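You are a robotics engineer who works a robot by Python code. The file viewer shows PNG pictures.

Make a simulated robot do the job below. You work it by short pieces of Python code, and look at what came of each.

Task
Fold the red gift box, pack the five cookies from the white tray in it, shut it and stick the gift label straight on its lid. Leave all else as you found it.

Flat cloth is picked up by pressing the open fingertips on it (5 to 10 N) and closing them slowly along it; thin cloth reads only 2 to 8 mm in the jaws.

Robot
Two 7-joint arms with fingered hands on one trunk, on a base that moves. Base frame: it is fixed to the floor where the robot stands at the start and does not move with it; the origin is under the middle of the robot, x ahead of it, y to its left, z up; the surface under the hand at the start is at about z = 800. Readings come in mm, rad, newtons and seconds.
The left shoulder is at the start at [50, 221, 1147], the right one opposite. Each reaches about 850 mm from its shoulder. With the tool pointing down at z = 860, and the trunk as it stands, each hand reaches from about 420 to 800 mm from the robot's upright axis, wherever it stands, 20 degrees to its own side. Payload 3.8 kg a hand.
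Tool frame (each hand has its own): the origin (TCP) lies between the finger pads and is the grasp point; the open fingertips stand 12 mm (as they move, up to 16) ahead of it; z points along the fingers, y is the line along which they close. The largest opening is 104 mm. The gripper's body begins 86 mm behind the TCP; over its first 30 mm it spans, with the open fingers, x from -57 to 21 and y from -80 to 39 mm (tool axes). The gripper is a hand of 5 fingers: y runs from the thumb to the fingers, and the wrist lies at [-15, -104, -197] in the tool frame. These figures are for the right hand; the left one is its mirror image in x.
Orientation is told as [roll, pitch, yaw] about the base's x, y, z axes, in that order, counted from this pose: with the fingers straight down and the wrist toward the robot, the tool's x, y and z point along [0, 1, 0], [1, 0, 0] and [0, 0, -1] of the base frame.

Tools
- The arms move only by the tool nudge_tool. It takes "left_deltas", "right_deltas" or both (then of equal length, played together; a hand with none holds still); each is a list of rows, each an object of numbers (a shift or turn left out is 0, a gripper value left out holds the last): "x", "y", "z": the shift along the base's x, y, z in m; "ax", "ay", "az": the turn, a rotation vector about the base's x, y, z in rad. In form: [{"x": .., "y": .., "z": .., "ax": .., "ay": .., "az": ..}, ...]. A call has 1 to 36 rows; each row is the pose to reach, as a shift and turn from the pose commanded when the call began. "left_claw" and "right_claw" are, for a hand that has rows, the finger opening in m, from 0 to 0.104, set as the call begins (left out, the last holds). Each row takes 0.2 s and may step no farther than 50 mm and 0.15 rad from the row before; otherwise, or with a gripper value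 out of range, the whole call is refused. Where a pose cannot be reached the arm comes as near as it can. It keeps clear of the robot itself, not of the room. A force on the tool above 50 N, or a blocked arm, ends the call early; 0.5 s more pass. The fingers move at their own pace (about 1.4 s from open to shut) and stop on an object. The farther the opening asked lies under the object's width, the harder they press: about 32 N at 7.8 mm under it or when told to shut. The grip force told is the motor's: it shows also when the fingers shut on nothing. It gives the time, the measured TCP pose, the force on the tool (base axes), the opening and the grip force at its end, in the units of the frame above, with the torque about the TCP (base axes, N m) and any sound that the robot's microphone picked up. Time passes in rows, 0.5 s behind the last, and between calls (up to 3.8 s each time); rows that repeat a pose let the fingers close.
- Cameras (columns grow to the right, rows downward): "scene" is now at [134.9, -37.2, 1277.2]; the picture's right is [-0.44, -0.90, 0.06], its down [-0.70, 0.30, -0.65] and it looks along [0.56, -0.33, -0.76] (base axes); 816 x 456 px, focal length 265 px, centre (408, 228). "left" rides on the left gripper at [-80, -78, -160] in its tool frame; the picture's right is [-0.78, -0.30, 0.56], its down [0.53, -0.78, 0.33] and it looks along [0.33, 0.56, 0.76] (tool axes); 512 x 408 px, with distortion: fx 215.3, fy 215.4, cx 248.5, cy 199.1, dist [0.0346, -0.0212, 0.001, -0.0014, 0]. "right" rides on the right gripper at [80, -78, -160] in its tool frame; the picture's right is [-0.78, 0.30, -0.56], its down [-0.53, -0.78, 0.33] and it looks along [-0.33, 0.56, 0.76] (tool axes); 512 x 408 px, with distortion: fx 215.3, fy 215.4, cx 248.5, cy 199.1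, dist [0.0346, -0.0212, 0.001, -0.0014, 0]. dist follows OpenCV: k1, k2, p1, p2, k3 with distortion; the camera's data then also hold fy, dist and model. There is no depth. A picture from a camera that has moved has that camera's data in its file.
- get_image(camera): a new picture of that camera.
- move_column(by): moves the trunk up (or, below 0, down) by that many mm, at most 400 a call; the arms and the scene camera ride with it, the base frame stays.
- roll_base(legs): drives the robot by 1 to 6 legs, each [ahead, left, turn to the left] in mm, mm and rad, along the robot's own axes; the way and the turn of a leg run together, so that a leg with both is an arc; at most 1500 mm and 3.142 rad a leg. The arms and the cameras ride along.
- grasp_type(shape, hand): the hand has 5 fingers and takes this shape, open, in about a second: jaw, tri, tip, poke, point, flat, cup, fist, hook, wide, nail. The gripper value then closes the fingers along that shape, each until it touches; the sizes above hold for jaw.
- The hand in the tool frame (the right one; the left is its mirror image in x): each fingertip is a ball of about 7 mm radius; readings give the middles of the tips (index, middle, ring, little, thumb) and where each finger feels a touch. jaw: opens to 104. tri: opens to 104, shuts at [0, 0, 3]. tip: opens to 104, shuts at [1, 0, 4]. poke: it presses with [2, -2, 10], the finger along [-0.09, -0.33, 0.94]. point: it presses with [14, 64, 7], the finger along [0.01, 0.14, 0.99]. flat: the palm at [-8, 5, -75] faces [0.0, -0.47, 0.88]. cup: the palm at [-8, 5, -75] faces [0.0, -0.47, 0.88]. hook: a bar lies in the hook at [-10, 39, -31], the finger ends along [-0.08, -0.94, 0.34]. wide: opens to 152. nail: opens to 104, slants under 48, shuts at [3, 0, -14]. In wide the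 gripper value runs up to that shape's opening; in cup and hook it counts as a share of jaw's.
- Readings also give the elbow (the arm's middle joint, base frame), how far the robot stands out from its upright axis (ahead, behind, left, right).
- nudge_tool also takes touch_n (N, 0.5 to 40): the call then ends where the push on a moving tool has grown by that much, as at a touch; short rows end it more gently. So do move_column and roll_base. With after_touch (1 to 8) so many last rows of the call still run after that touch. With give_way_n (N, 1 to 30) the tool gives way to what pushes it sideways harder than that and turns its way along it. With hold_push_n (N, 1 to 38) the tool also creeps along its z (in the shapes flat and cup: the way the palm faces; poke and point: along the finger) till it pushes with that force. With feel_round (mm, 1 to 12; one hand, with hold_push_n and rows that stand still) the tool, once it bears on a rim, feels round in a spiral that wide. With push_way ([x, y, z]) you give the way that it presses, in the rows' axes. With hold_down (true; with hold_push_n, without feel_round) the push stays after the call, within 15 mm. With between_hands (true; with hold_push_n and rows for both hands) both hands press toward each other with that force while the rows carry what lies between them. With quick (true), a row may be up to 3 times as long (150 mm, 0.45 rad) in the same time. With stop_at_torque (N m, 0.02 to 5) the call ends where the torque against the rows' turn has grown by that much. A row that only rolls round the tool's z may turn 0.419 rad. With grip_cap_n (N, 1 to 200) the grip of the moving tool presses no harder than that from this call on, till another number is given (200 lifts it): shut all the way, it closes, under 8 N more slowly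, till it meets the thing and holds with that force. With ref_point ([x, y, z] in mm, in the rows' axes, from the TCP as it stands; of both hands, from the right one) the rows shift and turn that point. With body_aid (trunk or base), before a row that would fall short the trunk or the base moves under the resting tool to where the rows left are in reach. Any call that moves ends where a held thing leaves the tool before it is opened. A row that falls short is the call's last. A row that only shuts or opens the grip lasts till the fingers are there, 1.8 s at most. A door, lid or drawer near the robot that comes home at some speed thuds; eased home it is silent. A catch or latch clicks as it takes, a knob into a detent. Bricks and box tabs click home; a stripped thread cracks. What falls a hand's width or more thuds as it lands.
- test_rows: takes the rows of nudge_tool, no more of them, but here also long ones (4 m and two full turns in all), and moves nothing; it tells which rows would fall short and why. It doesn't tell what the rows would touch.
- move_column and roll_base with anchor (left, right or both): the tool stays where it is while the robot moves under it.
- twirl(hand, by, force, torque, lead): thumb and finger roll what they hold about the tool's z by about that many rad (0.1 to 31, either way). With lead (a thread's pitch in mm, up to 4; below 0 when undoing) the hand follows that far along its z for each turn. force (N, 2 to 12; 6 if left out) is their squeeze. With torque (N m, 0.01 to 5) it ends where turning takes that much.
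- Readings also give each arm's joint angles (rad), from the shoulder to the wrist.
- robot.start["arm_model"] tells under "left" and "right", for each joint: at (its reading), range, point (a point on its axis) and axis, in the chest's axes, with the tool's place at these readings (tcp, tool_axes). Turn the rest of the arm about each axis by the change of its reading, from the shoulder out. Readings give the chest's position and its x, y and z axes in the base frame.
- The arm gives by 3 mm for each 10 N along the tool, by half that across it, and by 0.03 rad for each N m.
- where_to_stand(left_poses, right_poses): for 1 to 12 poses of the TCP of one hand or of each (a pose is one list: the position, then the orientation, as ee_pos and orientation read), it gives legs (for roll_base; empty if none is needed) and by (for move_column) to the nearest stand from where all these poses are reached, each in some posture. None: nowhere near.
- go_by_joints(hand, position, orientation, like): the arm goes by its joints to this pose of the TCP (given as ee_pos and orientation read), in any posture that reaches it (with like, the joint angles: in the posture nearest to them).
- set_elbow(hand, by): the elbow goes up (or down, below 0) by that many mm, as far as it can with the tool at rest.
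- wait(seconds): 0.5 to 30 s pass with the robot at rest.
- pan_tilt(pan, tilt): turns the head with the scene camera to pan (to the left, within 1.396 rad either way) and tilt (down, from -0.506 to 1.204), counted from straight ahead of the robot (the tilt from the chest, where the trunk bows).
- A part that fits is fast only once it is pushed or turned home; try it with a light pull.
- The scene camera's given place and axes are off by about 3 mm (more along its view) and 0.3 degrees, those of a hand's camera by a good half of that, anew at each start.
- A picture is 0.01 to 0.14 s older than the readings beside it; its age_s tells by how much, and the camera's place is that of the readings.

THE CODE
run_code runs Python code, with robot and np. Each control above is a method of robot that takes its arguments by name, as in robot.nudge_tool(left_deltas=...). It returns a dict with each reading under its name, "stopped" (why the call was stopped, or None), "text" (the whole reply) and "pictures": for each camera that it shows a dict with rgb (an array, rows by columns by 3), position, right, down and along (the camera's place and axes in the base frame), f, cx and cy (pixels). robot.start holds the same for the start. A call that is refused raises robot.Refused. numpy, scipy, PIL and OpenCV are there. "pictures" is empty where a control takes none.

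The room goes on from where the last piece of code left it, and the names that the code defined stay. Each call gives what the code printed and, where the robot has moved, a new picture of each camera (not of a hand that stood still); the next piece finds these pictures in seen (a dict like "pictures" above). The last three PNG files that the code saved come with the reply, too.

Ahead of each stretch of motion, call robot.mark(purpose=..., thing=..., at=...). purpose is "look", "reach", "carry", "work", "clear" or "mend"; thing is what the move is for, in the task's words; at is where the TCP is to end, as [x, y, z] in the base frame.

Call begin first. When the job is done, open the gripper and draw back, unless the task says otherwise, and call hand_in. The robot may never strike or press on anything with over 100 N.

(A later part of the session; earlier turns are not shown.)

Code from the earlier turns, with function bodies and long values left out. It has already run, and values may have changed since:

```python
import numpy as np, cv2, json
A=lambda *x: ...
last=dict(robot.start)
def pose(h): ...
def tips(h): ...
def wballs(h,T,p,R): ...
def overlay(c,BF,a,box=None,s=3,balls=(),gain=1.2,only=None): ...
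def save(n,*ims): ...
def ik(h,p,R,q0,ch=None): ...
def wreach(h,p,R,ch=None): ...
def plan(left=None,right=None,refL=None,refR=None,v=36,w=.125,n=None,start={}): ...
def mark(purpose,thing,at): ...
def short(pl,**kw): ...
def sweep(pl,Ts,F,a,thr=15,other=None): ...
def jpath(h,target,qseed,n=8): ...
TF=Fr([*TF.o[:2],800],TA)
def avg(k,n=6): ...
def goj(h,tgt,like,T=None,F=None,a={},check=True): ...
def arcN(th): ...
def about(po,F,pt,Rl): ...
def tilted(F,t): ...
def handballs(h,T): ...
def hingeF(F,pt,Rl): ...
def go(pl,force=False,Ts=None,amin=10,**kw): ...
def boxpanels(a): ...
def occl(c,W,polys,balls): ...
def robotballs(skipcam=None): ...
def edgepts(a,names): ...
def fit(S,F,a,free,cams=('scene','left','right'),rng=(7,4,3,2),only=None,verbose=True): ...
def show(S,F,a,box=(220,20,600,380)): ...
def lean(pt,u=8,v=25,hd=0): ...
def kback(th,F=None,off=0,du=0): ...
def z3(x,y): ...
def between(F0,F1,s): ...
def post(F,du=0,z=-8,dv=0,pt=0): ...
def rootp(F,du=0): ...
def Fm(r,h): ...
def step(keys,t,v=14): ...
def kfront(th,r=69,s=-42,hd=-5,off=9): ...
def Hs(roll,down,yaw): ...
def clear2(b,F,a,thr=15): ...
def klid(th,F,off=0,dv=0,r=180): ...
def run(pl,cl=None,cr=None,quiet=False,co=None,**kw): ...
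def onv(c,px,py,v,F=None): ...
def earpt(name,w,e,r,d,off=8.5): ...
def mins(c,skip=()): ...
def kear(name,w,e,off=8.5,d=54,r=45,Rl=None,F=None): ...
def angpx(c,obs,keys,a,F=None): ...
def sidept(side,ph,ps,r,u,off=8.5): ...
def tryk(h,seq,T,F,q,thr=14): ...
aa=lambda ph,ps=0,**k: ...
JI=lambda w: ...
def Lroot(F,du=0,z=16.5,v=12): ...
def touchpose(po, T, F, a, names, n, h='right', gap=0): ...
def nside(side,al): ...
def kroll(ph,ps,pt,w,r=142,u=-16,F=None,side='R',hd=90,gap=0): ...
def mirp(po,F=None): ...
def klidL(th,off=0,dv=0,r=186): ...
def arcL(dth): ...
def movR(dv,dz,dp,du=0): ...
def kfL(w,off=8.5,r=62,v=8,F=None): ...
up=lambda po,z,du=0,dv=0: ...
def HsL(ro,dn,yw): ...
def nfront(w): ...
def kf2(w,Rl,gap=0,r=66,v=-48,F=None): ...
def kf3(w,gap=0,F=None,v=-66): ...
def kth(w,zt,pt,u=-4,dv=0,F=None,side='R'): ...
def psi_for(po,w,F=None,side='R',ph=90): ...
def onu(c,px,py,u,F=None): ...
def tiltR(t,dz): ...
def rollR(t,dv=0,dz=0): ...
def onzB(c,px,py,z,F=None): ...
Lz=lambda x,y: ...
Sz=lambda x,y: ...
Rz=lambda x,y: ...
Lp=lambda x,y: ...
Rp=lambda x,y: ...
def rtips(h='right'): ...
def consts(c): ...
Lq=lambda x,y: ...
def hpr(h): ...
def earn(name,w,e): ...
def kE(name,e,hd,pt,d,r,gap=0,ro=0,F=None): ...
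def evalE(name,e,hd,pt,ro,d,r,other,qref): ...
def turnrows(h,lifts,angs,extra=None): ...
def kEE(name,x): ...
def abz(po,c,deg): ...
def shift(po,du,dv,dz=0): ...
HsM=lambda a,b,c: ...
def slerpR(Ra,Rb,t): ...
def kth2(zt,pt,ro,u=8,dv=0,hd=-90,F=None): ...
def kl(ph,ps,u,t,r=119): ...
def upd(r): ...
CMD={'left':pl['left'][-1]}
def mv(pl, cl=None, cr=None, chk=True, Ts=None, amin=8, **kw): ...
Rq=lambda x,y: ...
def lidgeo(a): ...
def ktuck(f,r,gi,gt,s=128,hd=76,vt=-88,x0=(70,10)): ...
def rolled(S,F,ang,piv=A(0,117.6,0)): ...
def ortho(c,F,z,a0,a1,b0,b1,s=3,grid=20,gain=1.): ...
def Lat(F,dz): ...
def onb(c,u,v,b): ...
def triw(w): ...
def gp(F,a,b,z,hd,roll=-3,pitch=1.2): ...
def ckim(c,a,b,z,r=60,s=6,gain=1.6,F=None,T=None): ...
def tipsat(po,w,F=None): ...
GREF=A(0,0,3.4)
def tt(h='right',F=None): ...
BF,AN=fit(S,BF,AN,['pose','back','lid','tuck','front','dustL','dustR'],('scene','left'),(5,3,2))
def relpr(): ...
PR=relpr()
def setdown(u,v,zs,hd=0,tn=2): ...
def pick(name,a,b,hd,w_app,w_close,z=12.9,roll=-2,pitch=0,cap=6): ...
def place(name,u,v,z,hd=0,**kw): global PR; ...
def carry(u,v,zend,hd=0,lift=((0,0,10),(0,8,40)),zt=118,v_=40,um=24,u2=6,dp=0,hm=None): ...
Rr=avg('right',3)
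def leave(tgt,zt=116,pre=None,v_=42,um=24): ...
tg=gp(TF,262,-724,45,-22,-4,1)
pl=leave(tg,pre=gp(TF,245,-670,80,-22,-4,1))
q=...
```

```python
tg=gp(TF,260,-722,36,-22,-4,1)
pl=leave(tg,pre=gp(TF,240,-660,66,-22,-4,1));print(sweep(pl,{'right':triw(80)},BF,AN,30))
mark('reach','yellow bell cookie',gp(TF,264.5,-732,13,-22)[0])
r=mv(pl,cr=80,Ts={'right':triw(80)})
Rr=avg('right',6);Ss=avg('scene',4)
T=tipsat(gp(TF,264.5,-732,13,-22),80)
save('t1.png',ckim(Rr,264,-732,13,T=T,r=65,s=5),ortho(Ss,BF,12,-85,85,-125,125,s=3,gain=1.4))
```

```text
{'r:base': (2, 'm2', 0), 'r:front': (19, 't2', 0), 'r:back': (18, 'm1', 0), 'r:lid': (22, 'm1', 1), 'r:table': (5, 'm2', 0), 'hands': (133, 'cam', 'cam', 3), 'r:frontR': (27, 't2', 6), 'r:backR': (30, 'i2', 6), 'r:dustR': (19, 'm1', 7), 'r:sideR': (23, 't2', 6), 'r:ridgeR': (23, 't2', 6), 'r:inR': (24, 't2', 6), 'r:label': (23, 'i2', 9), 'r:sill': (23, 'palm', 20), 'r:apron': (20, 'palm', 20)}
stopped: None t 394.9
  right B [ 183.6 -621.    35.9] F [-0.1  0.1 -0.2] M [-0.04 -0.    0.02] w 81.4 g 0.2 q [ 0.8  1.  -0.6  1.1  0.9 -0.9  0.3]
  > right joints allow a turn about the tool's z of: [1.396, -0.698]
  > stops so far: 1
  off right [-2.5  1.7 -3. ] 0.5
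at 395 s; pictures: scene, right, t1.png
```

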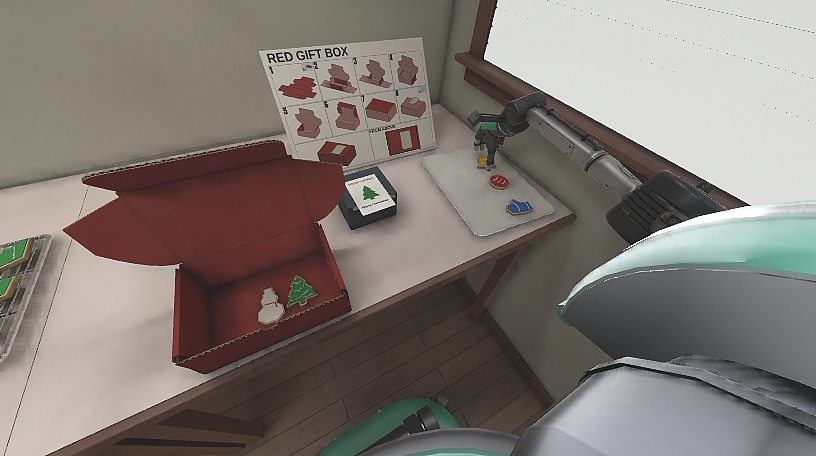

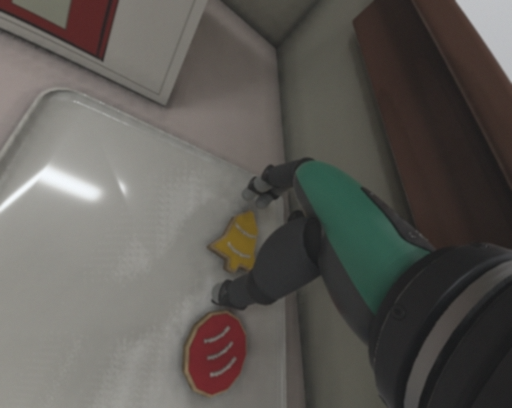

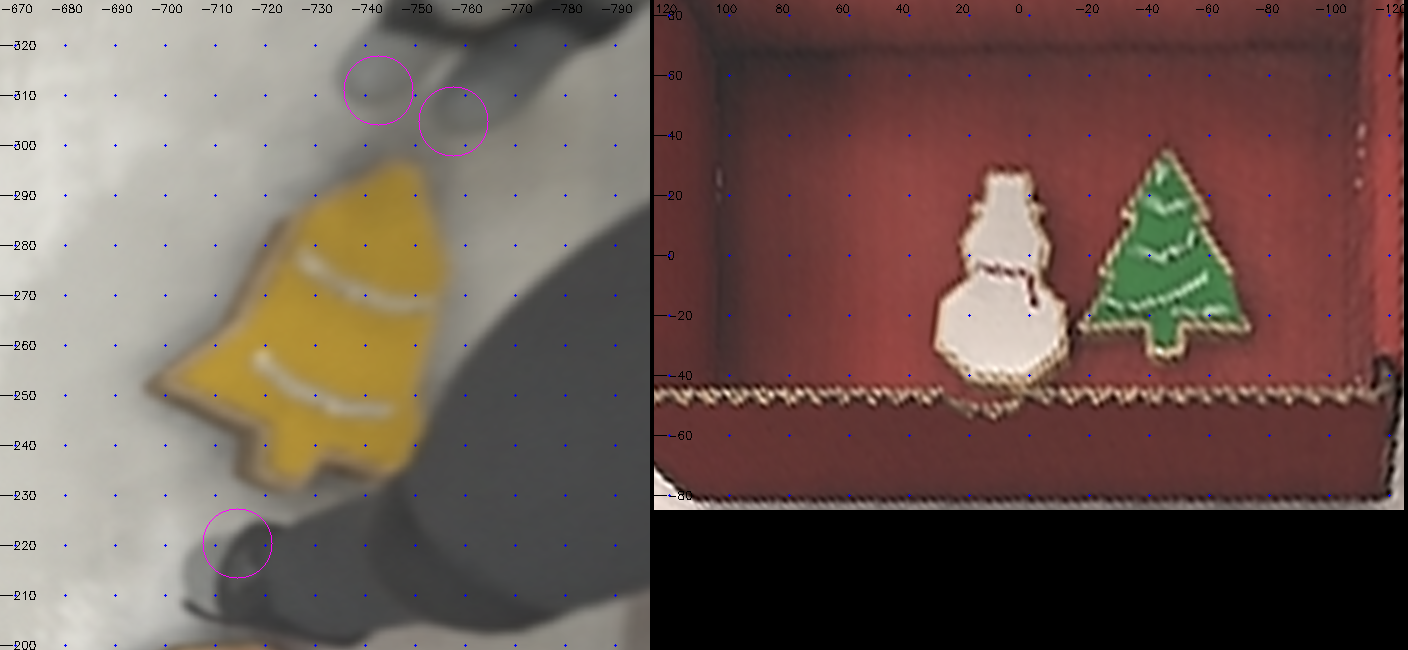

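```python
def pick(name,a,b,hd,w_app,w_close,z=12.7,roll=-2,pitch=.8,cap=6):
    k=gp(TF,a,b,z,hd,roll,pitch);mark('reach',name,k[0])
    pl=plan(right=[gp(TF,a,b,z+13,hd,roll,pitch),k],start=CMD,v=10)
    r=mv(pl,cr=w_app,Ts={'right':triw(w_app)},amin=4);tt()
    if r.get('stopped') or np.linalg.norm(last['right_ft_force'])>4: print('CHECK');return
    zz=TF.l(pose('right')[0]+pose('right')[1]@GREF)[2]
    k=CMD['right']
    if zz>z+1.2 and not any(t is not None for t in last['right_touch']): k=(k[0]-A(0,0,zz-z),k[1])
    r=mv({'right':[k]},cr=w_close,chk=False,grip_cap_n=cap);tt()
    Rr=avg('right',3);save('t1.png',ckim(Rr,a,b,13,r=70,s=5))
pick('yellow bell cookie',263.6,-734.5,-21.3,80,48,roll=-3)
```

```text
stopped: None t 396.2
  right B [ 190.8 -636.1   19. ] F [ 0.1 -0.1  1. ] M [-0.01 -0.    0.02] w 81.4 g 0.1 q [ 0.9  1.  -0.6  1.   0.9 -0.9  0.2]
  > right joints allow a turn about the tool's z of: [1.222, -0.524]
  > stops so far: 1
  off right [ 0.9 -0.9  3.4] 0.7
right tips [[311.3, -744.5, 15.4], [305.2, -761.5, 17.1], [219.8, -717.9, 15.6]] touch [None, None, None, None, None]
stopped: None t 396.9
  right B [ 191.8 -637.2   15.7] F [-1.4 -0.3  2.8] M [ 0.05  0.08 -0.03] w 63.8 g 2.8 q [ 0.9  1.  -0.6  1.   0.9 -0.9  0.2]
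  > right_touch: [[5.0, 34.1, 4.9], [-4.2, 33.1, 4.0], -, -, [2.3, -40.4, 6.7]]
  > right joints allow a turn about the tool's z of: [1.222, -0.524]
  > stops so far: 1
  off right [ 1.  -1.1  0.1] 0.2
right tips [[303.5, -742.1, 11.6], [295.3, -758.3, 12.5], [227.6, -721.5, 12.2]] touch [[298.9, -744.8, 11.5], [294.6, -752.9, 12.9], None, None, [228.8, -719.5, 8.9]]
at 397 s; pictures: scene, right, t1.png
```

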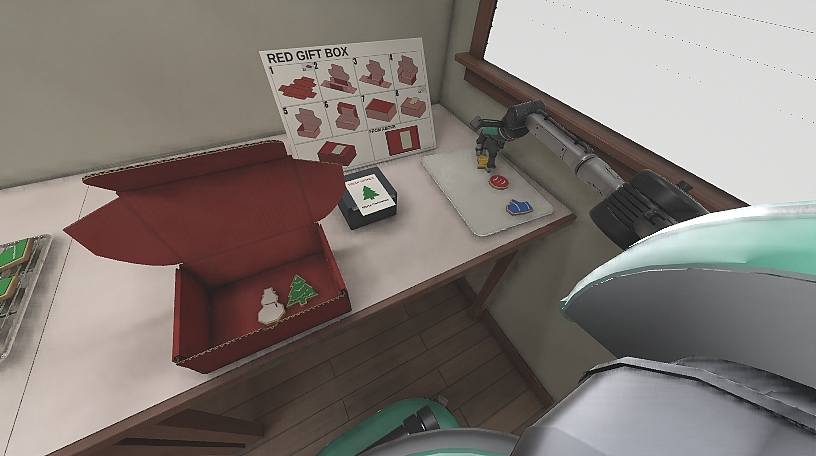

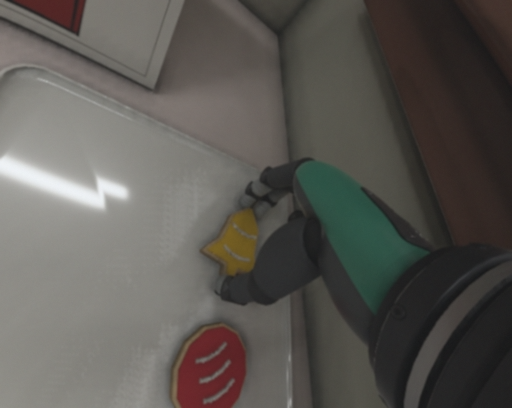

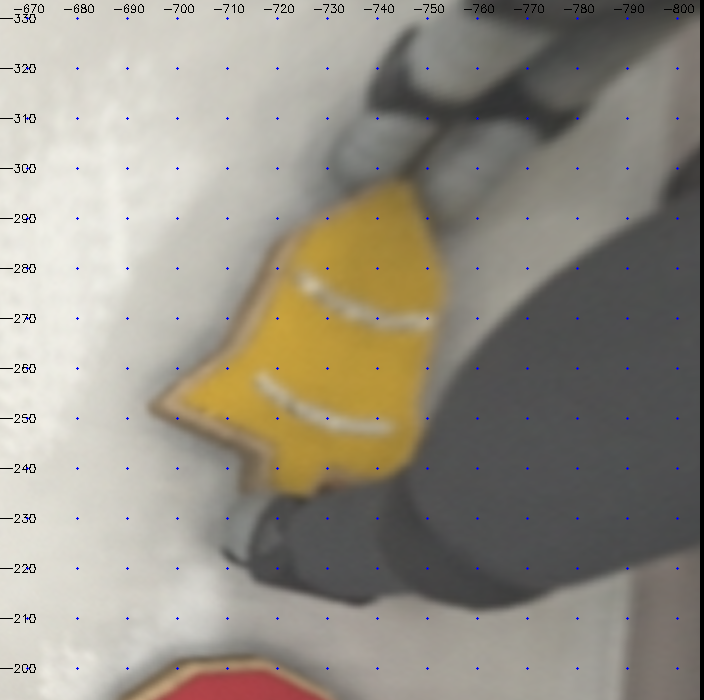

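```python
def place(name,u,v,z,hd=0,dry=False,**kw):
    global PR
    PR=relpr();pl=carry(u,v,z+9,hd=hd,v_=34,**kw)
    pl['right']=[(CMD['right'][0]+A(0,0,d),CMD['right'][1]) for d in(1.5,6)]+pl['right']+[gp(BF,u,v,z+d,hd,PR[1],PR[0]) for d in(5,2,0)]
    sw=sweep(pl,{'right':tips('right')},BF,AN,22);print(sw)
    assert all(x[0]>=10 for k,x in sw.items() if k not in('r:base','r:table')),'too near'
    if dry: print(short(pl));return
    mark('carry',name,pl['right'][-1][0]);r=mv(pl);tt(F=BF)
    Rr=avg('right',3);save('t1.png',overlay(Rr,BF,None,(0,0,512,408),2,gain=1.6));return r
r=place('yellow bell cookie',-3,67,11.7,dp=3,lift=((0,1,12),(-6,22,28),(-22,75,56)))
```

```text
{'r:table': (4, 'i2', 31), 'r:apron': (11, 'palm', 2), 'hands': (87, 'cam', 'cam', 25), 'r:ridgeL': (19, 'palm', 31), 'r:inL': (19, 'palm', 31), 'r:base': (1, 'i2', 31), 'r:front': (21, 't1', 30)}
stopped: None t 403.6
  right B [-2.3 66.3 14.9] F [-0.5 -0.2  3.4] M [-0.04  0.06  0.04] w 62.1 g 5.6 q [ 1.1  0.1 -1.4  1.7  0.3 -1.7  1.5]
  > right_touch: [[4.8, 35.4, 3.4], [-5.2, 32.6, 4.1], -, -, [1.3, -37.2, 6.1]]
  > right joints allow a turn about the tool's z of: [0.524, -3.142]
  > stops so far: 1
right tips [[35.0, 75.5, 10.3], [33.6, 57.4, 11.1], [-42.1, 66.1, 11.7]] touch [[33.1, 71.1, 11.7], [30.4, 61.1, 11.5], None, None, [-39.4, 67.1, 8.3]]
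at 404 s; pictures: scene, right, t1.png
```

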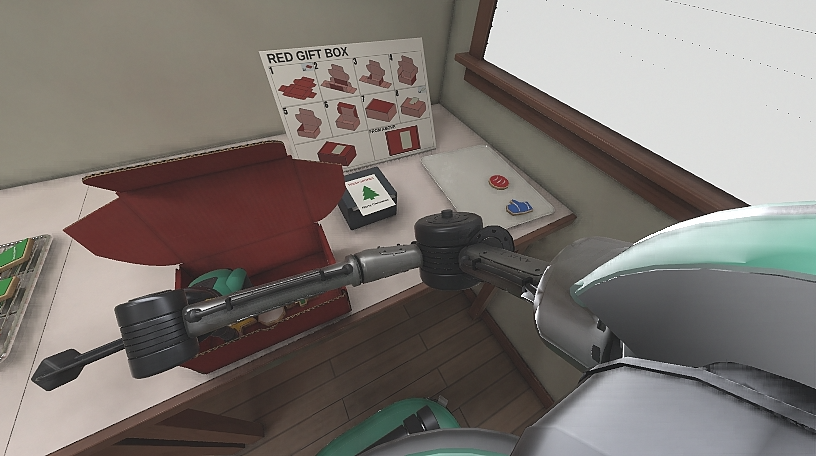

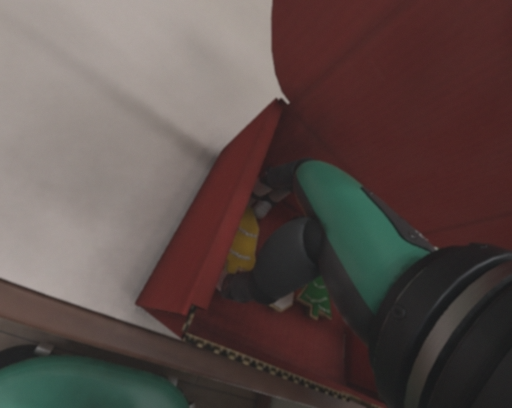

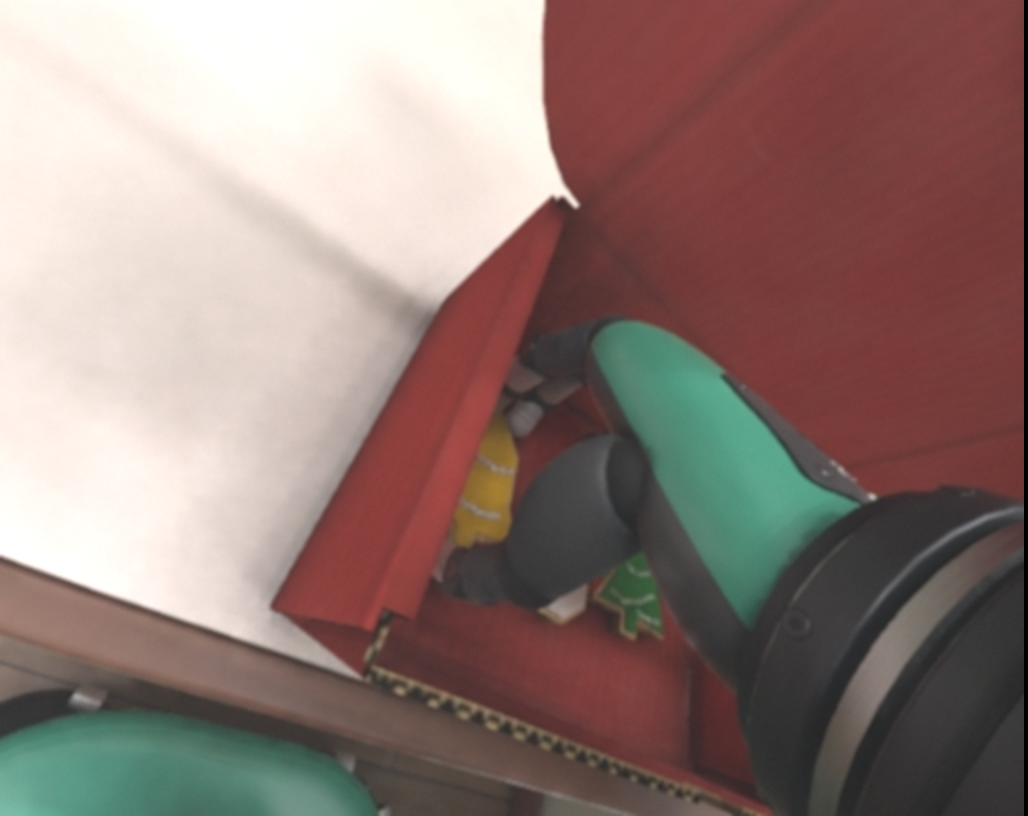

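```python
tg=gp(TF,170,-707,42,-22,-3,1)
pl=leave(tg,pre=gp(TF,160,-650,72,-22,-3,1));sw=sweep(pl,{'right':triw(75)},BF,AN,22);print(sw)
assert all(x[0]>=10 for k,x in sw.items() if k not in('r:base','r:table'))
mark('reach','round red cookie',gp(TF,172,-713,13,-22)[0])
r=mv(pl,cr=75,Ts={'right':triw(75)})
Rr=avg('right',6);Ss=avg('scene',4)
T=tipsat(gp(TF,172,-713,13,-22),72)
save('t1.png',ckim(Rr,172,-713,13,T=T,r=65,s=5),ortho(Ss,BF,12,-85,85,-125,125,s=3,gain=1.4))
```

```text
{'r:base': (3, 'i2', 0), 'r:front': (20, 't1', 0), 'r:back': (18, 'm1', 0), 'r:ridgeL': (19, 'palm', 0), 'r:inL': (19, 'palm', 0), 'r:table': (5, 'i2', 0), 'hands': (90, 'cam', 'cam', 3), 'r:lid': (22, 'm1', 1), 'r:sideR': (22, 't2', 7), 'r:ridgeR': (22, 't2', 7), 'r:inR': (22, 't2', 7), 'r:dustR': (21, 'm1', 8)}
stopped: None t 409.1
  right B [  93.8 -610.3   43.2] F [0.9 0.7 0.7] M [ 0.07 -0.01  0.03] w 73.0 g 0.0 q [ 0.9  1.5 -1.1  1.6  1.1 -0.7  0.7]
  > right joints allow a turn about the tool's z of: [2.269, -1.571]
  > stops so far: 1
  off right [-2.  -1.  -1.7] 0.5
at 409 s; pictures: scene, right, t1.png
```

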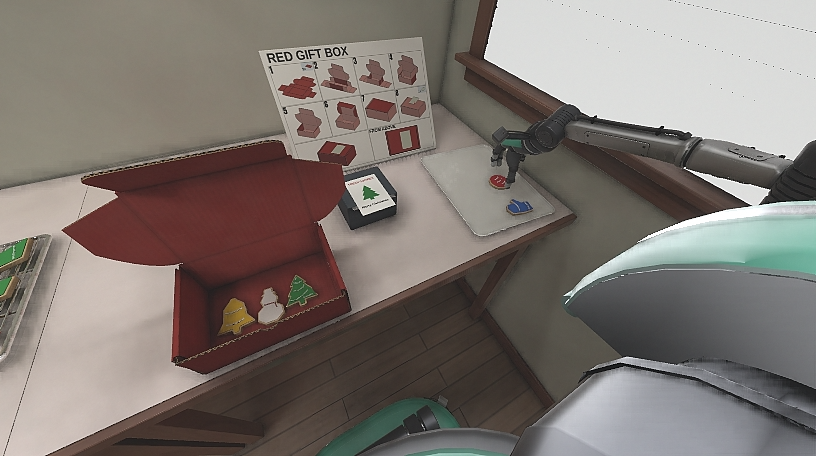

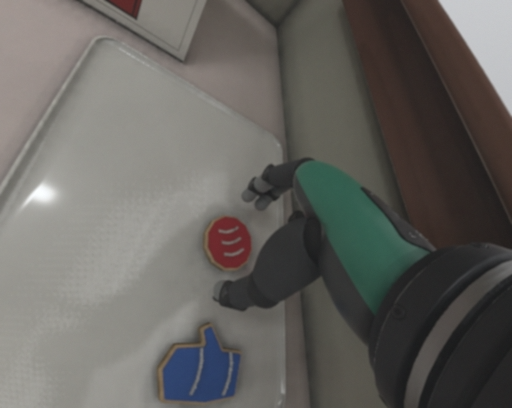

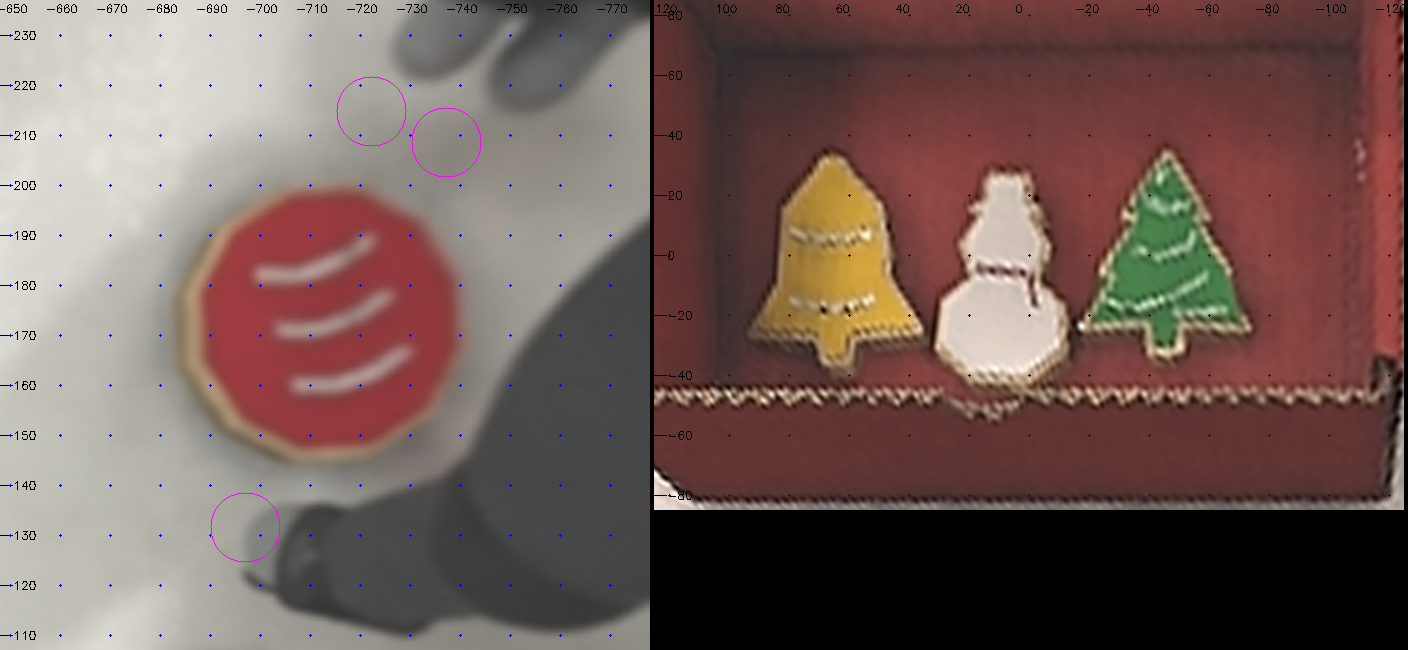

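```python
print(TF.l(np.array(last['right_elbow'])).round())
pick('round red cookie',172.3,-712.7,-25,70,36,roll=-2.5,z=13)
```

```text
[-247. -654.  338.]
stopped: None t 410.3
  right B [  97.9 -614.5   13.6] F [0.4 0.  1.4] M [ 0.05  0.07 -0.01] w 68.4 g 0.0 q [ 0.9  1.5 -1.1  1.5  1.  -0.7  0.7]
  > right_touch: [-, -, -, -, [4.2, -48.3, 11.2]]
  > right joints allow a turn about the tool's z of: [2.094, -1.396]
  > stops so far: 1
  off right [-0.3  0.5 -2.3] 0.2
right tips [[213.7, -722.2, 9.9], [207.0, -738.2, 11.1], [133.0, -693.4, 10.4]] touch [None, None, None, None, [129.9, -688.3, 2.2]]
stopped: None t 411.2
  right B [  97.5 -614.4   14. ] F [-1.4 -0.2  1.6] M [-0.01  0.01 -0.02] w 51.9 g 6.4 q [ 0.9  1.5 -1.1  1.5  1.  -0.7  0.7]
  > left_mean force: [0.18, 0.21, 0.01]
  > right_mean force: [0.08, 0.23, 1.99]
  > right_touch: [[8.0, 29.4, 7.1], [-7.9, 28.0, 3.7], -, -, [1.0, -29.9, 4.5]]
  > right joints allow a turn about the tool's z of: [2.094, -1.396]
  > stops so far: 1
  off right [-0.8  0.7 -1.9] 0.3
right tips [[204.3, -717.6, 10.9], [197.9, -734.2, 11.4], [140.8, -697.6, 11.4]] touch [[201.5, -717.3, 7.3], [193.6, -731.0, 11.4], None, None, [144.8, -698.5, 9.7]]
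at 411 s; pictures: scene, right, t1.png
```

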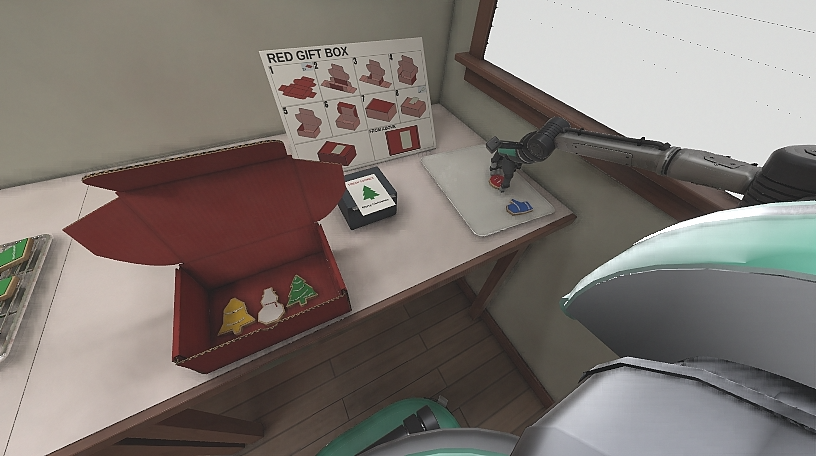

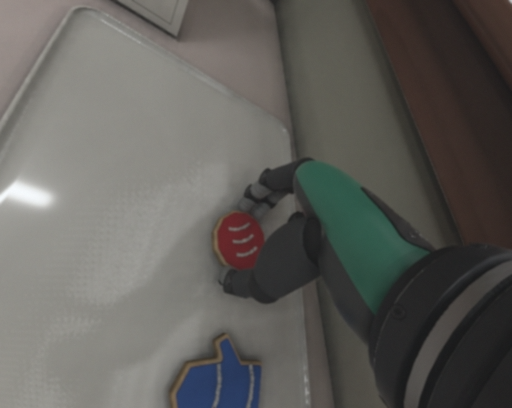

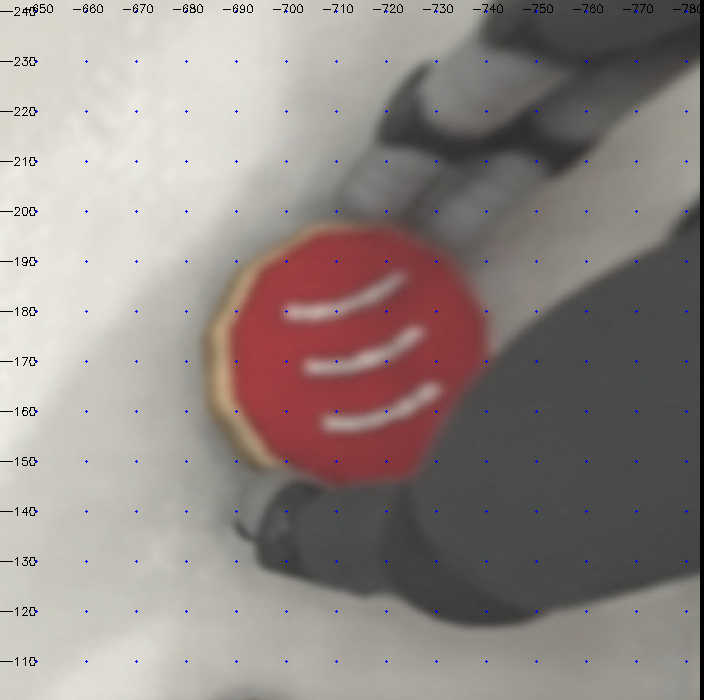

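```python
r=place('round red cookie',-4,63,25,dp=3,lift=((0,1,12),(-4,18,32),(-10,60,60)))
r=setdown(-4,63,[23.5,22,20.8,19.6,18.4,17.2],tn=1.5);tt(F=BF)
```

```text
{'r:table': (7, 't2', 0), 'hands': (92, 'cam', 'cam', 23), 'r:base': (16, 'i2', 29), 'r:front': (22, 't1', 29)}
stopped: None t 417.5
  right B [-4.4 63.8 27. ] F [0.2 0.1 0.6] M [-0.02 -0.01  0.  ] w 49.8 g 6.1 q [ 1.2  0.1 -1.5  1.8  0.4 -1.7  1.6]
  > right_touch: [[6.4, 27.1, 3.8], [-7.4, 28.0, 5.0], -, -, [0.2, -28.1, 3.7]]
  > right joints allow a turn about the tool's z of: [1.571, -3.316]
  > stops so far: 1
  off right [-0.4  0.7 -1.4] 0.4
right tips [[27.6, 72.6, 23.2], [28.8, 54.4, 24.1], [-37.7, 64.8, 23.8]] touch [[22.6, 70.2, 23.0], [23.6, 56.3, 22.4], None, None, [-32.5, 63.7, 23.2]]
stopped: stopped in row 5 (right hand): the force on the tool changed by as much as was asked; the commanded pose now lies on the row's line, as far along as the tool got t 419.1
  right B [-1.9 61.7 23.7] F [0.3 0.9 1. ] M [-0.03  0.01 -0.01] w 50.0 g 5.9 q [ 1.2  0.1 -1.5  1.8  0.4 -1.7  1.6]
  > right_touch: [[6.0, 28.0, 3.4], [-7.7, 28.8, 5.8], -, -, [-0.5, -28.5, 4.0]]
  > right joints allow a turn about the tool's z of: [1.571, -3.316]
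  > stops so far: 1
  > stopped in row 5 (right hand): the force on the tool changed by as much as was asked; the commanded pose now lies on the row's line, as far along as the tool got
  off right [ 2.1 -1.5  3.1] 0.1
right tips [[29.1, 70.3, 19.9], [31.3, 52.2, 21.0], [-34.6, 61.7, 19.8]] touch [[26.1, 67.6, 20.3], [26.9, 53.8, 18.5], None, None, [-30.4, 61.0, 19.5]]
at 419 s; pictures: scene, right, t1.png
```

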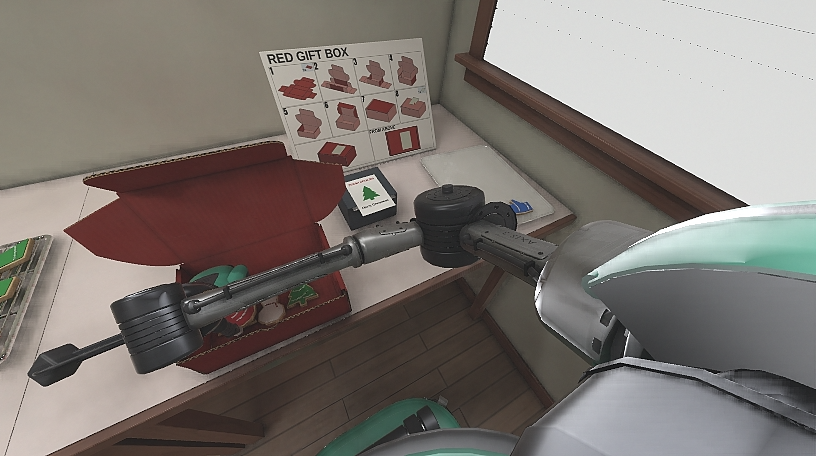

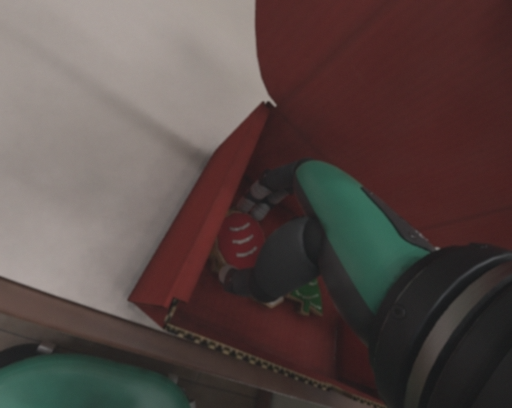

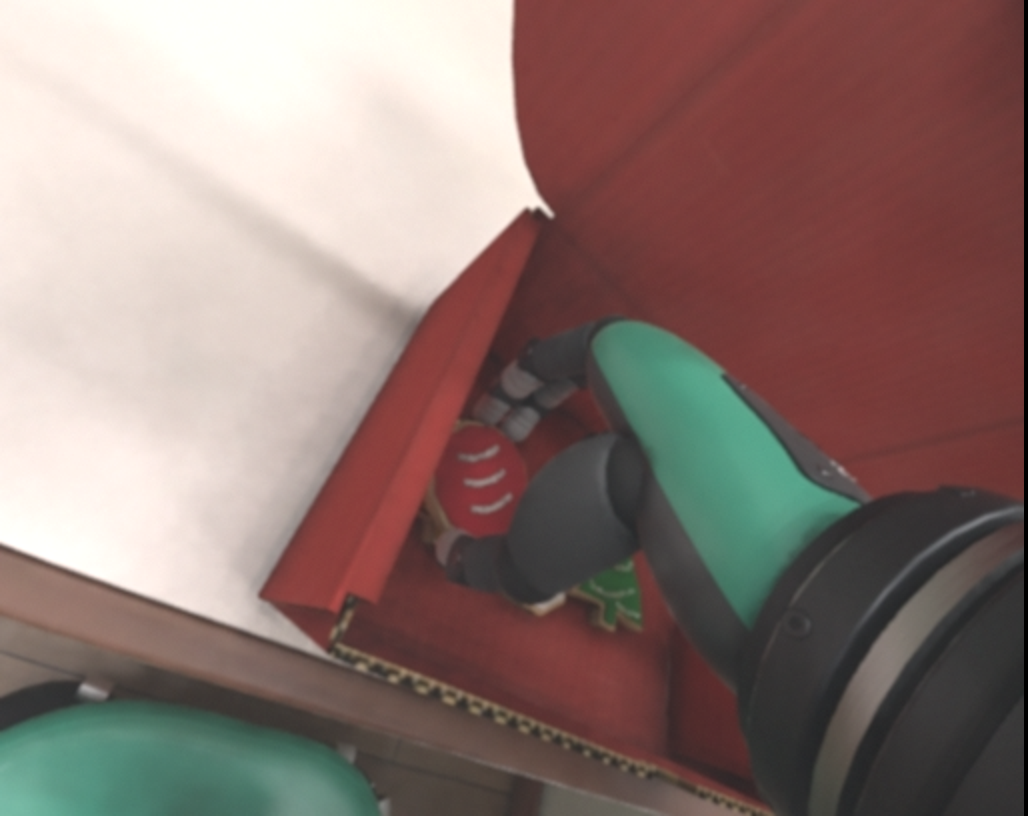

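```python
tg=gp(TF,74,-672,42,-10,-2,1)
pl=leave(tg,pre=gp(TF,84,-620,74,-10,-2,1));sw=sweep(pl,{'right':triw(62)},BF,AN,22);print(sw)
assert all(x[0]>=10 for k,x in sw.items() if k not in('r:base','r:table'))
mark('reach','blue mitten cookie',gp(TF,73,-674,13,-10)[0])
r=mv(pl,cr=62,Ts={'right':triw(62)})
Rr=avg('right',6);Ss=avg('scene',4)
T=tipsat(gp(TF,73,-672,13,-8),50)
save('t1.png',ckim(Rr,73,-685,13,T=T,r=65,s=5),ortho(Ss,BF,12,-85,85,-125,125,s=3,gain=1.4))
```

```text
{'r:base': (11, 'm2', 0), 'r:back': (20, 'm1', 0), 'r:table': (14, 'm2', 0), 'hands': (96, 'cam', 'cam', 3), 'r:lid': (22, 'm1', 1)}
stopped: None t 424.3
  right B [  -3.9 -577.9   46.4] F [ 0.  -0.7 -0.9] M [ 0.01 -0.01  0.  ] w 62.0 g 0.1 q [ 1.   1.9 -1.4  1.9  1.2 -0.5  0.5]
  > right joints allow a turn about the tool's z of: [2.618, 0.0]
  > stops so far: 1
  off right [-3.1 -1.8  1.5] 0.2
at 424 s; pictures: scene, right, t1.png
```

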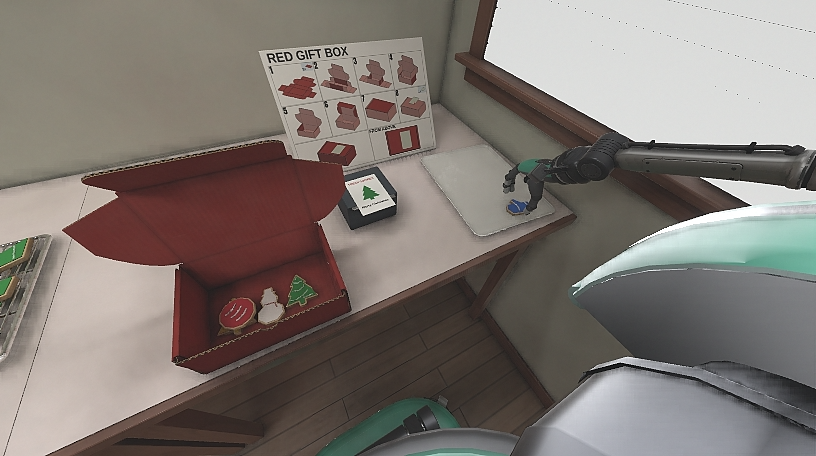

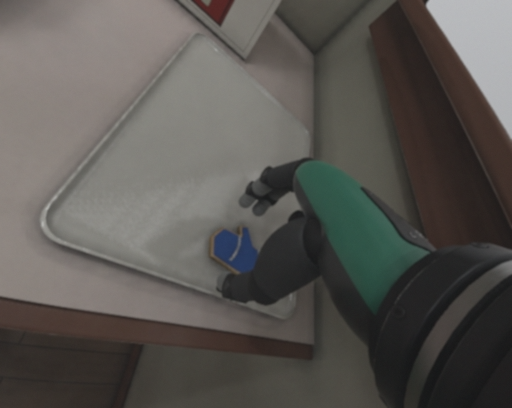

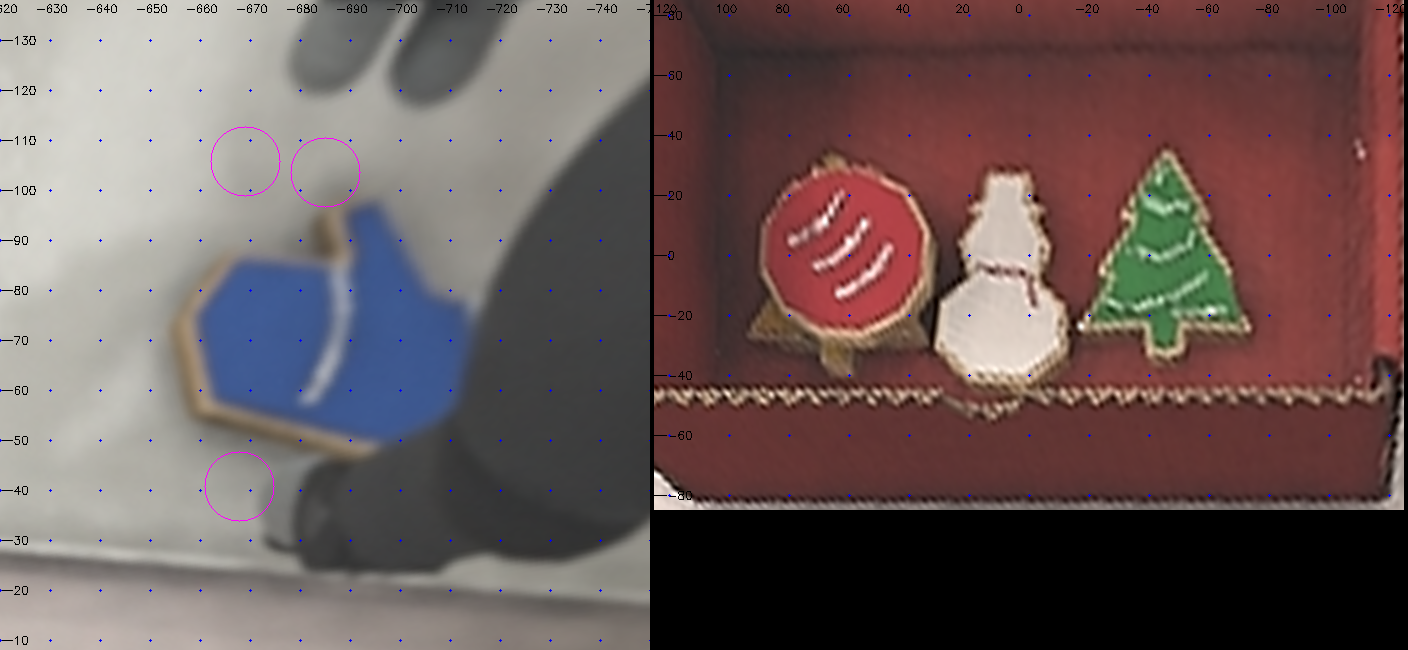

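```python
CMD['right']=pose('right')
print(short(plan(right=[gp(TF,74.5,-688.5,26,-10),gp(TF,74.5,-688.5,13,-10)],start=CMD,v=10)))
pick('blue mitten cookie',74.5,-688.5,-10,55,28,roll=-2,z=12.6)
```

```text
N=5 every row is in reach
stopped: None t 425.6
  right B [ 5.000e-01 -5.896e+02  1.570e+01] F [0.1 0.4 1. ] M [ 0.03  0.01 -0.03] w 53.8 g 0.0 q [ 1.   1.8 -1.4  1.8  1.2 -0.4  0.5]
  > right_touch: [-, -, -, -, [4.6, -39.3, 12.2]]
  > right joints allow a turn about the tool's z of: [2.793, 0.0]
  > stops so far: 1
  off right [0.5 3.  0.2] 0.2
right tips [[110.5, -681.8, 12.0], [107.0, -700.2, 12.8], [40.5, -679.2, 12.3]] touch [None, None, None, None, [37.3, -674.4, 3.3]]
stopped: None t 426.7
  right B [ 2.000e-01 -5.893e+02  1.580e+01] F [-1.4 -0.2  1.5] M [0.05 0.04 0.01] w 44.1 g 5.8 q [ 1.   1.8 -1.4  1.8  1.2 -0.4  0.5]
  > left_mean force: [0.13, -0.19, 0.18]
  > right_mean force: [-0.3, 0.22, 1.26]
  > right_touch: [-, [-8.1, 27.4, 4.3], -, -, [0.7, -27.1, 4.9]]
  > right joints allow a turn about the tool's z of: [2.793, 0.0]
  > stops so far: 1
right tips [[100.4, -680.9, 13.5], [104.4, -697.8, 12.3], [43.9, -680.7, 12.9]] touch [None, [100.3, -698.0, 12.6], None, None, [48.2, -679.8, 11.1]]
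at 427 s; pictures: scene, right, t1.png
```

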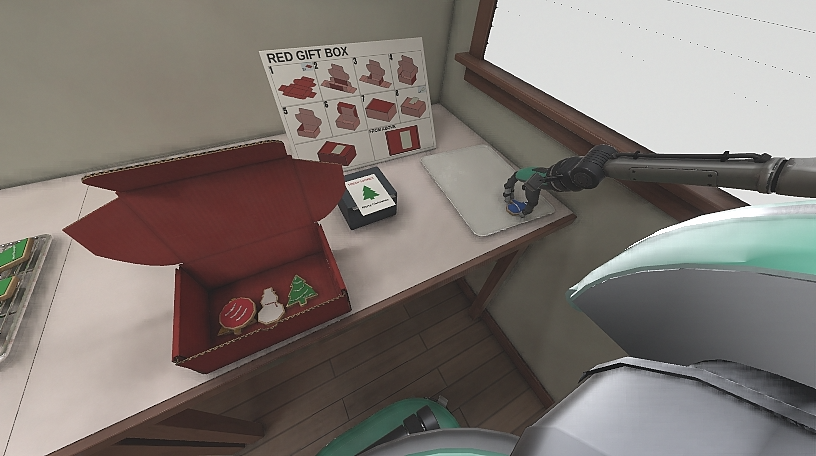

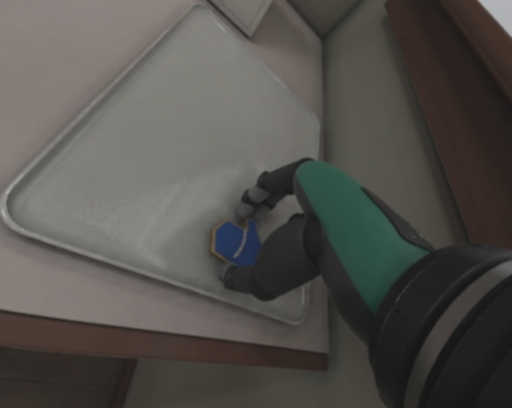

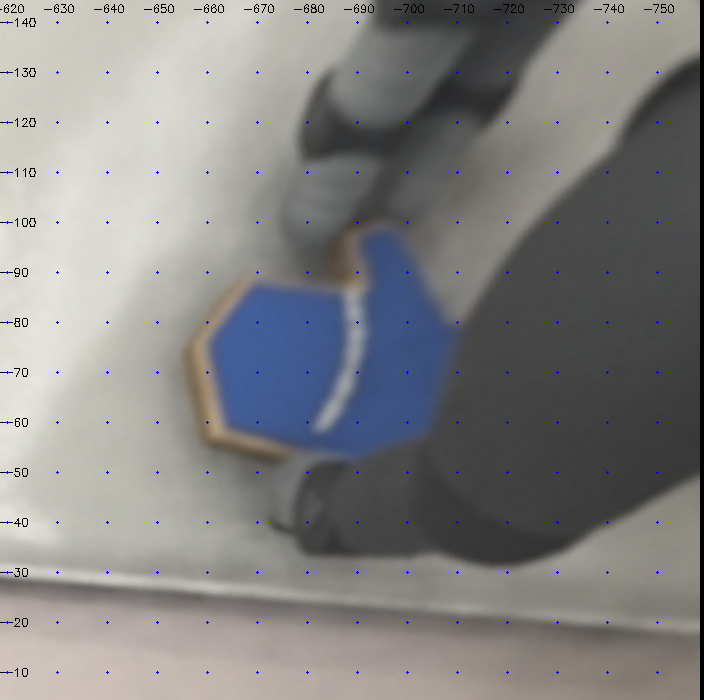

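```python
p,R=CMD['right'];mark('carry','blue mitten cookie',gp(BF,-3,-42,21,0)[0])
r=mv({'right':[(p+A(0,0,d),R) for d in(2,7,15)]},chk=False,grip_cap_n=7.5);tt()
Rr=avg('right',3);Ss=avg('scene',3);save('t1.png',ckim(Rr,74,-688,27,r=70,s=5),overlay(Ss,BF,None,(480,160,560,240),8))
```

```text
stopped: None t 427.7
  right B [   1.3 -591.9   30.8] F [-0.3 -0.4 -0.4] M [-0.    0.01  0.02] w 42.2 g 8.0 q [ 1.   1.8 -1.4  1.9  1.2 -0.4  0.5]
  > right_touch: [-, [-9.0, 26.7, 5.2], -, -, [-0.3, -25.2, 4.5]]
  > right joints allow a turn about the tool's z of: [2.793, 0.0]
  > stops so far: 1
  off right [ 0.8 -2.3  0.1] 0.0
right tips [[100.2, -683.4, 28.8], [105.6, -702.1, 27.2], [45.5, -681.2, 27.7]] touch [None, [100.5, -701.4, 26.7], None, None, [51.0, -683.7, 26.5]]
at 428 s; pictures: scene, right, t1.png
```

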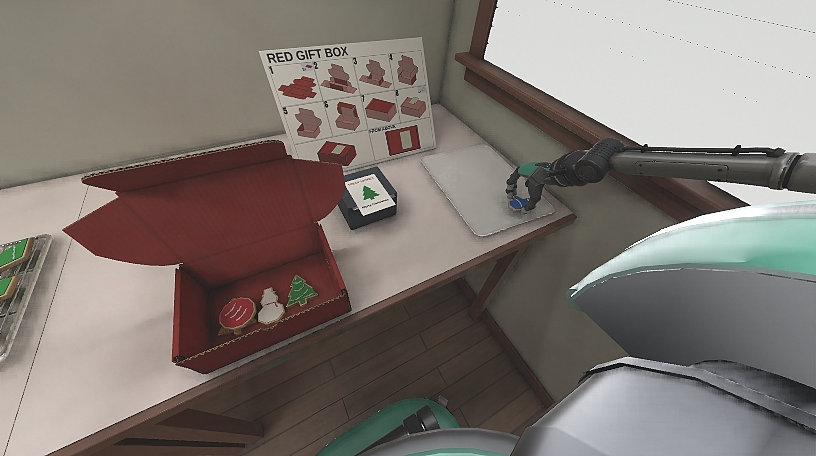

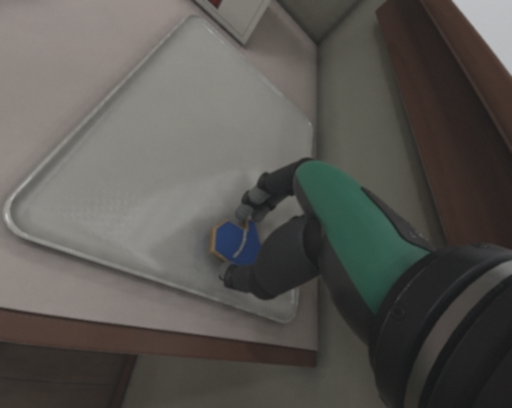

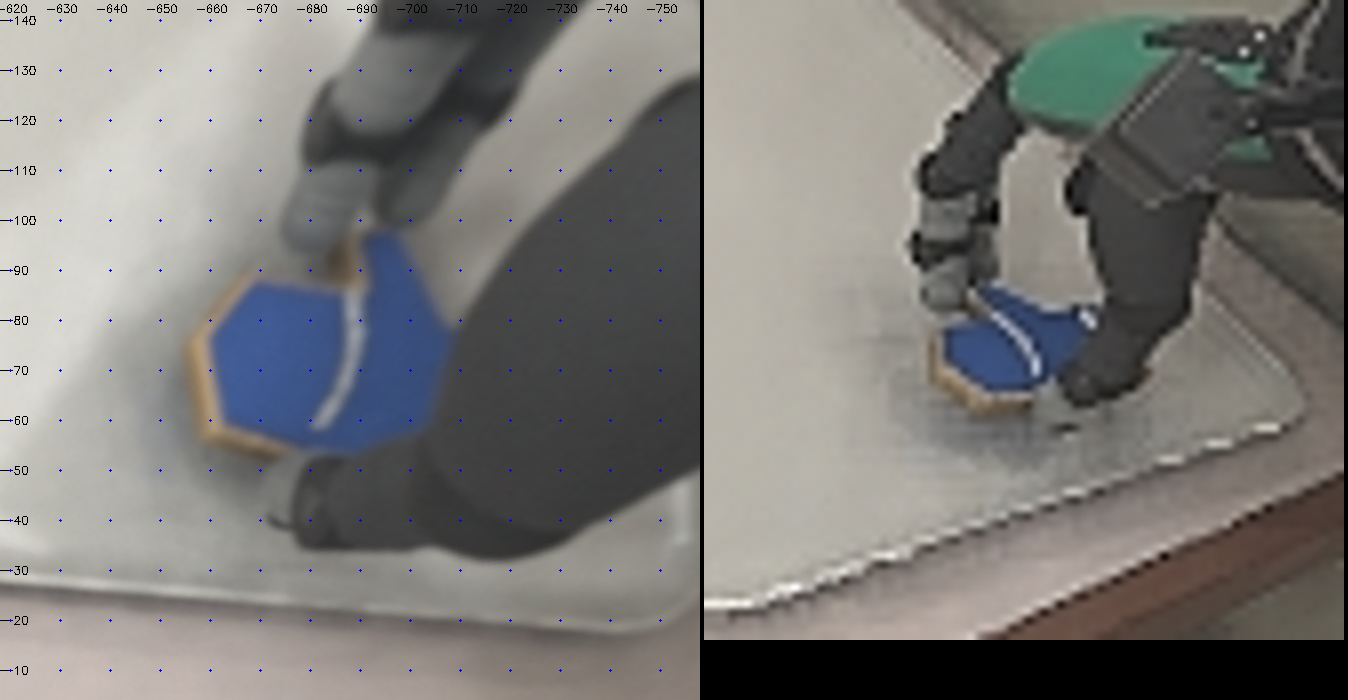

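```python
PR=relpr();pl=carry(-4,-41,30,v_=32,dp=3,lift=((2,14,22),(6,60,52)))
pl['right']+=[gp(BF,-4,-41,z,0,PR[1],PR[0]) for z in(26,23,21.3)]
sw=sweep(pl,{'right':tips('right')},BF,AN,22);print(sw)
assert all(x[0]>=10 for k,x in sw.items() if k not in('r:base','r:table'))
r=mv(pl);tt(F=BF)
Rr=avg('right',3);save('t1.png',overlay(Rr,BF,None,(0,0,512,408),2,gain=1.6))
```

```text
{'hands': (179, 'cam', 'cam', 18), 'r:base': (12, 'm2', 24), 'r:ridgeR': (20, 'l1', 22), 'r:inR': (20, 'l1', 22), 'r:table': (14, 'm2', 24)}
stopped: None t 433.2
  right B [ -3.6 -39.2  24.7] F [-0.  -0.9  3.1] M [-0.01 -0.03 -0.05] w 42.7 g 7.4 q [ 1.2  0.5 -1.5  2.1  0.4 -1.7  1.5]
  > right_touch: [[2.3, 21.2, 3.9], [-8.3, 27.2, 4.0], -, -, [0.0, -25.5, 3.3]]
  > right joints allow a turn about the tool's z of: [1.396, -4.363]
  > stops so far: 1
  off right [0.4 1.6 0. ] 0.2
right tips [[19.6, -30.7, 22.2], [29.0, -47.4, 20.5], [-34.0, -39.3, 20.5]] touch [[17.6, -37.0, 21.0], [23.7, -47.6, 21.4], None, None, [-29.1, -39.4, 21.0]]
at 433 s; pictures: scene, right, t1.png
```

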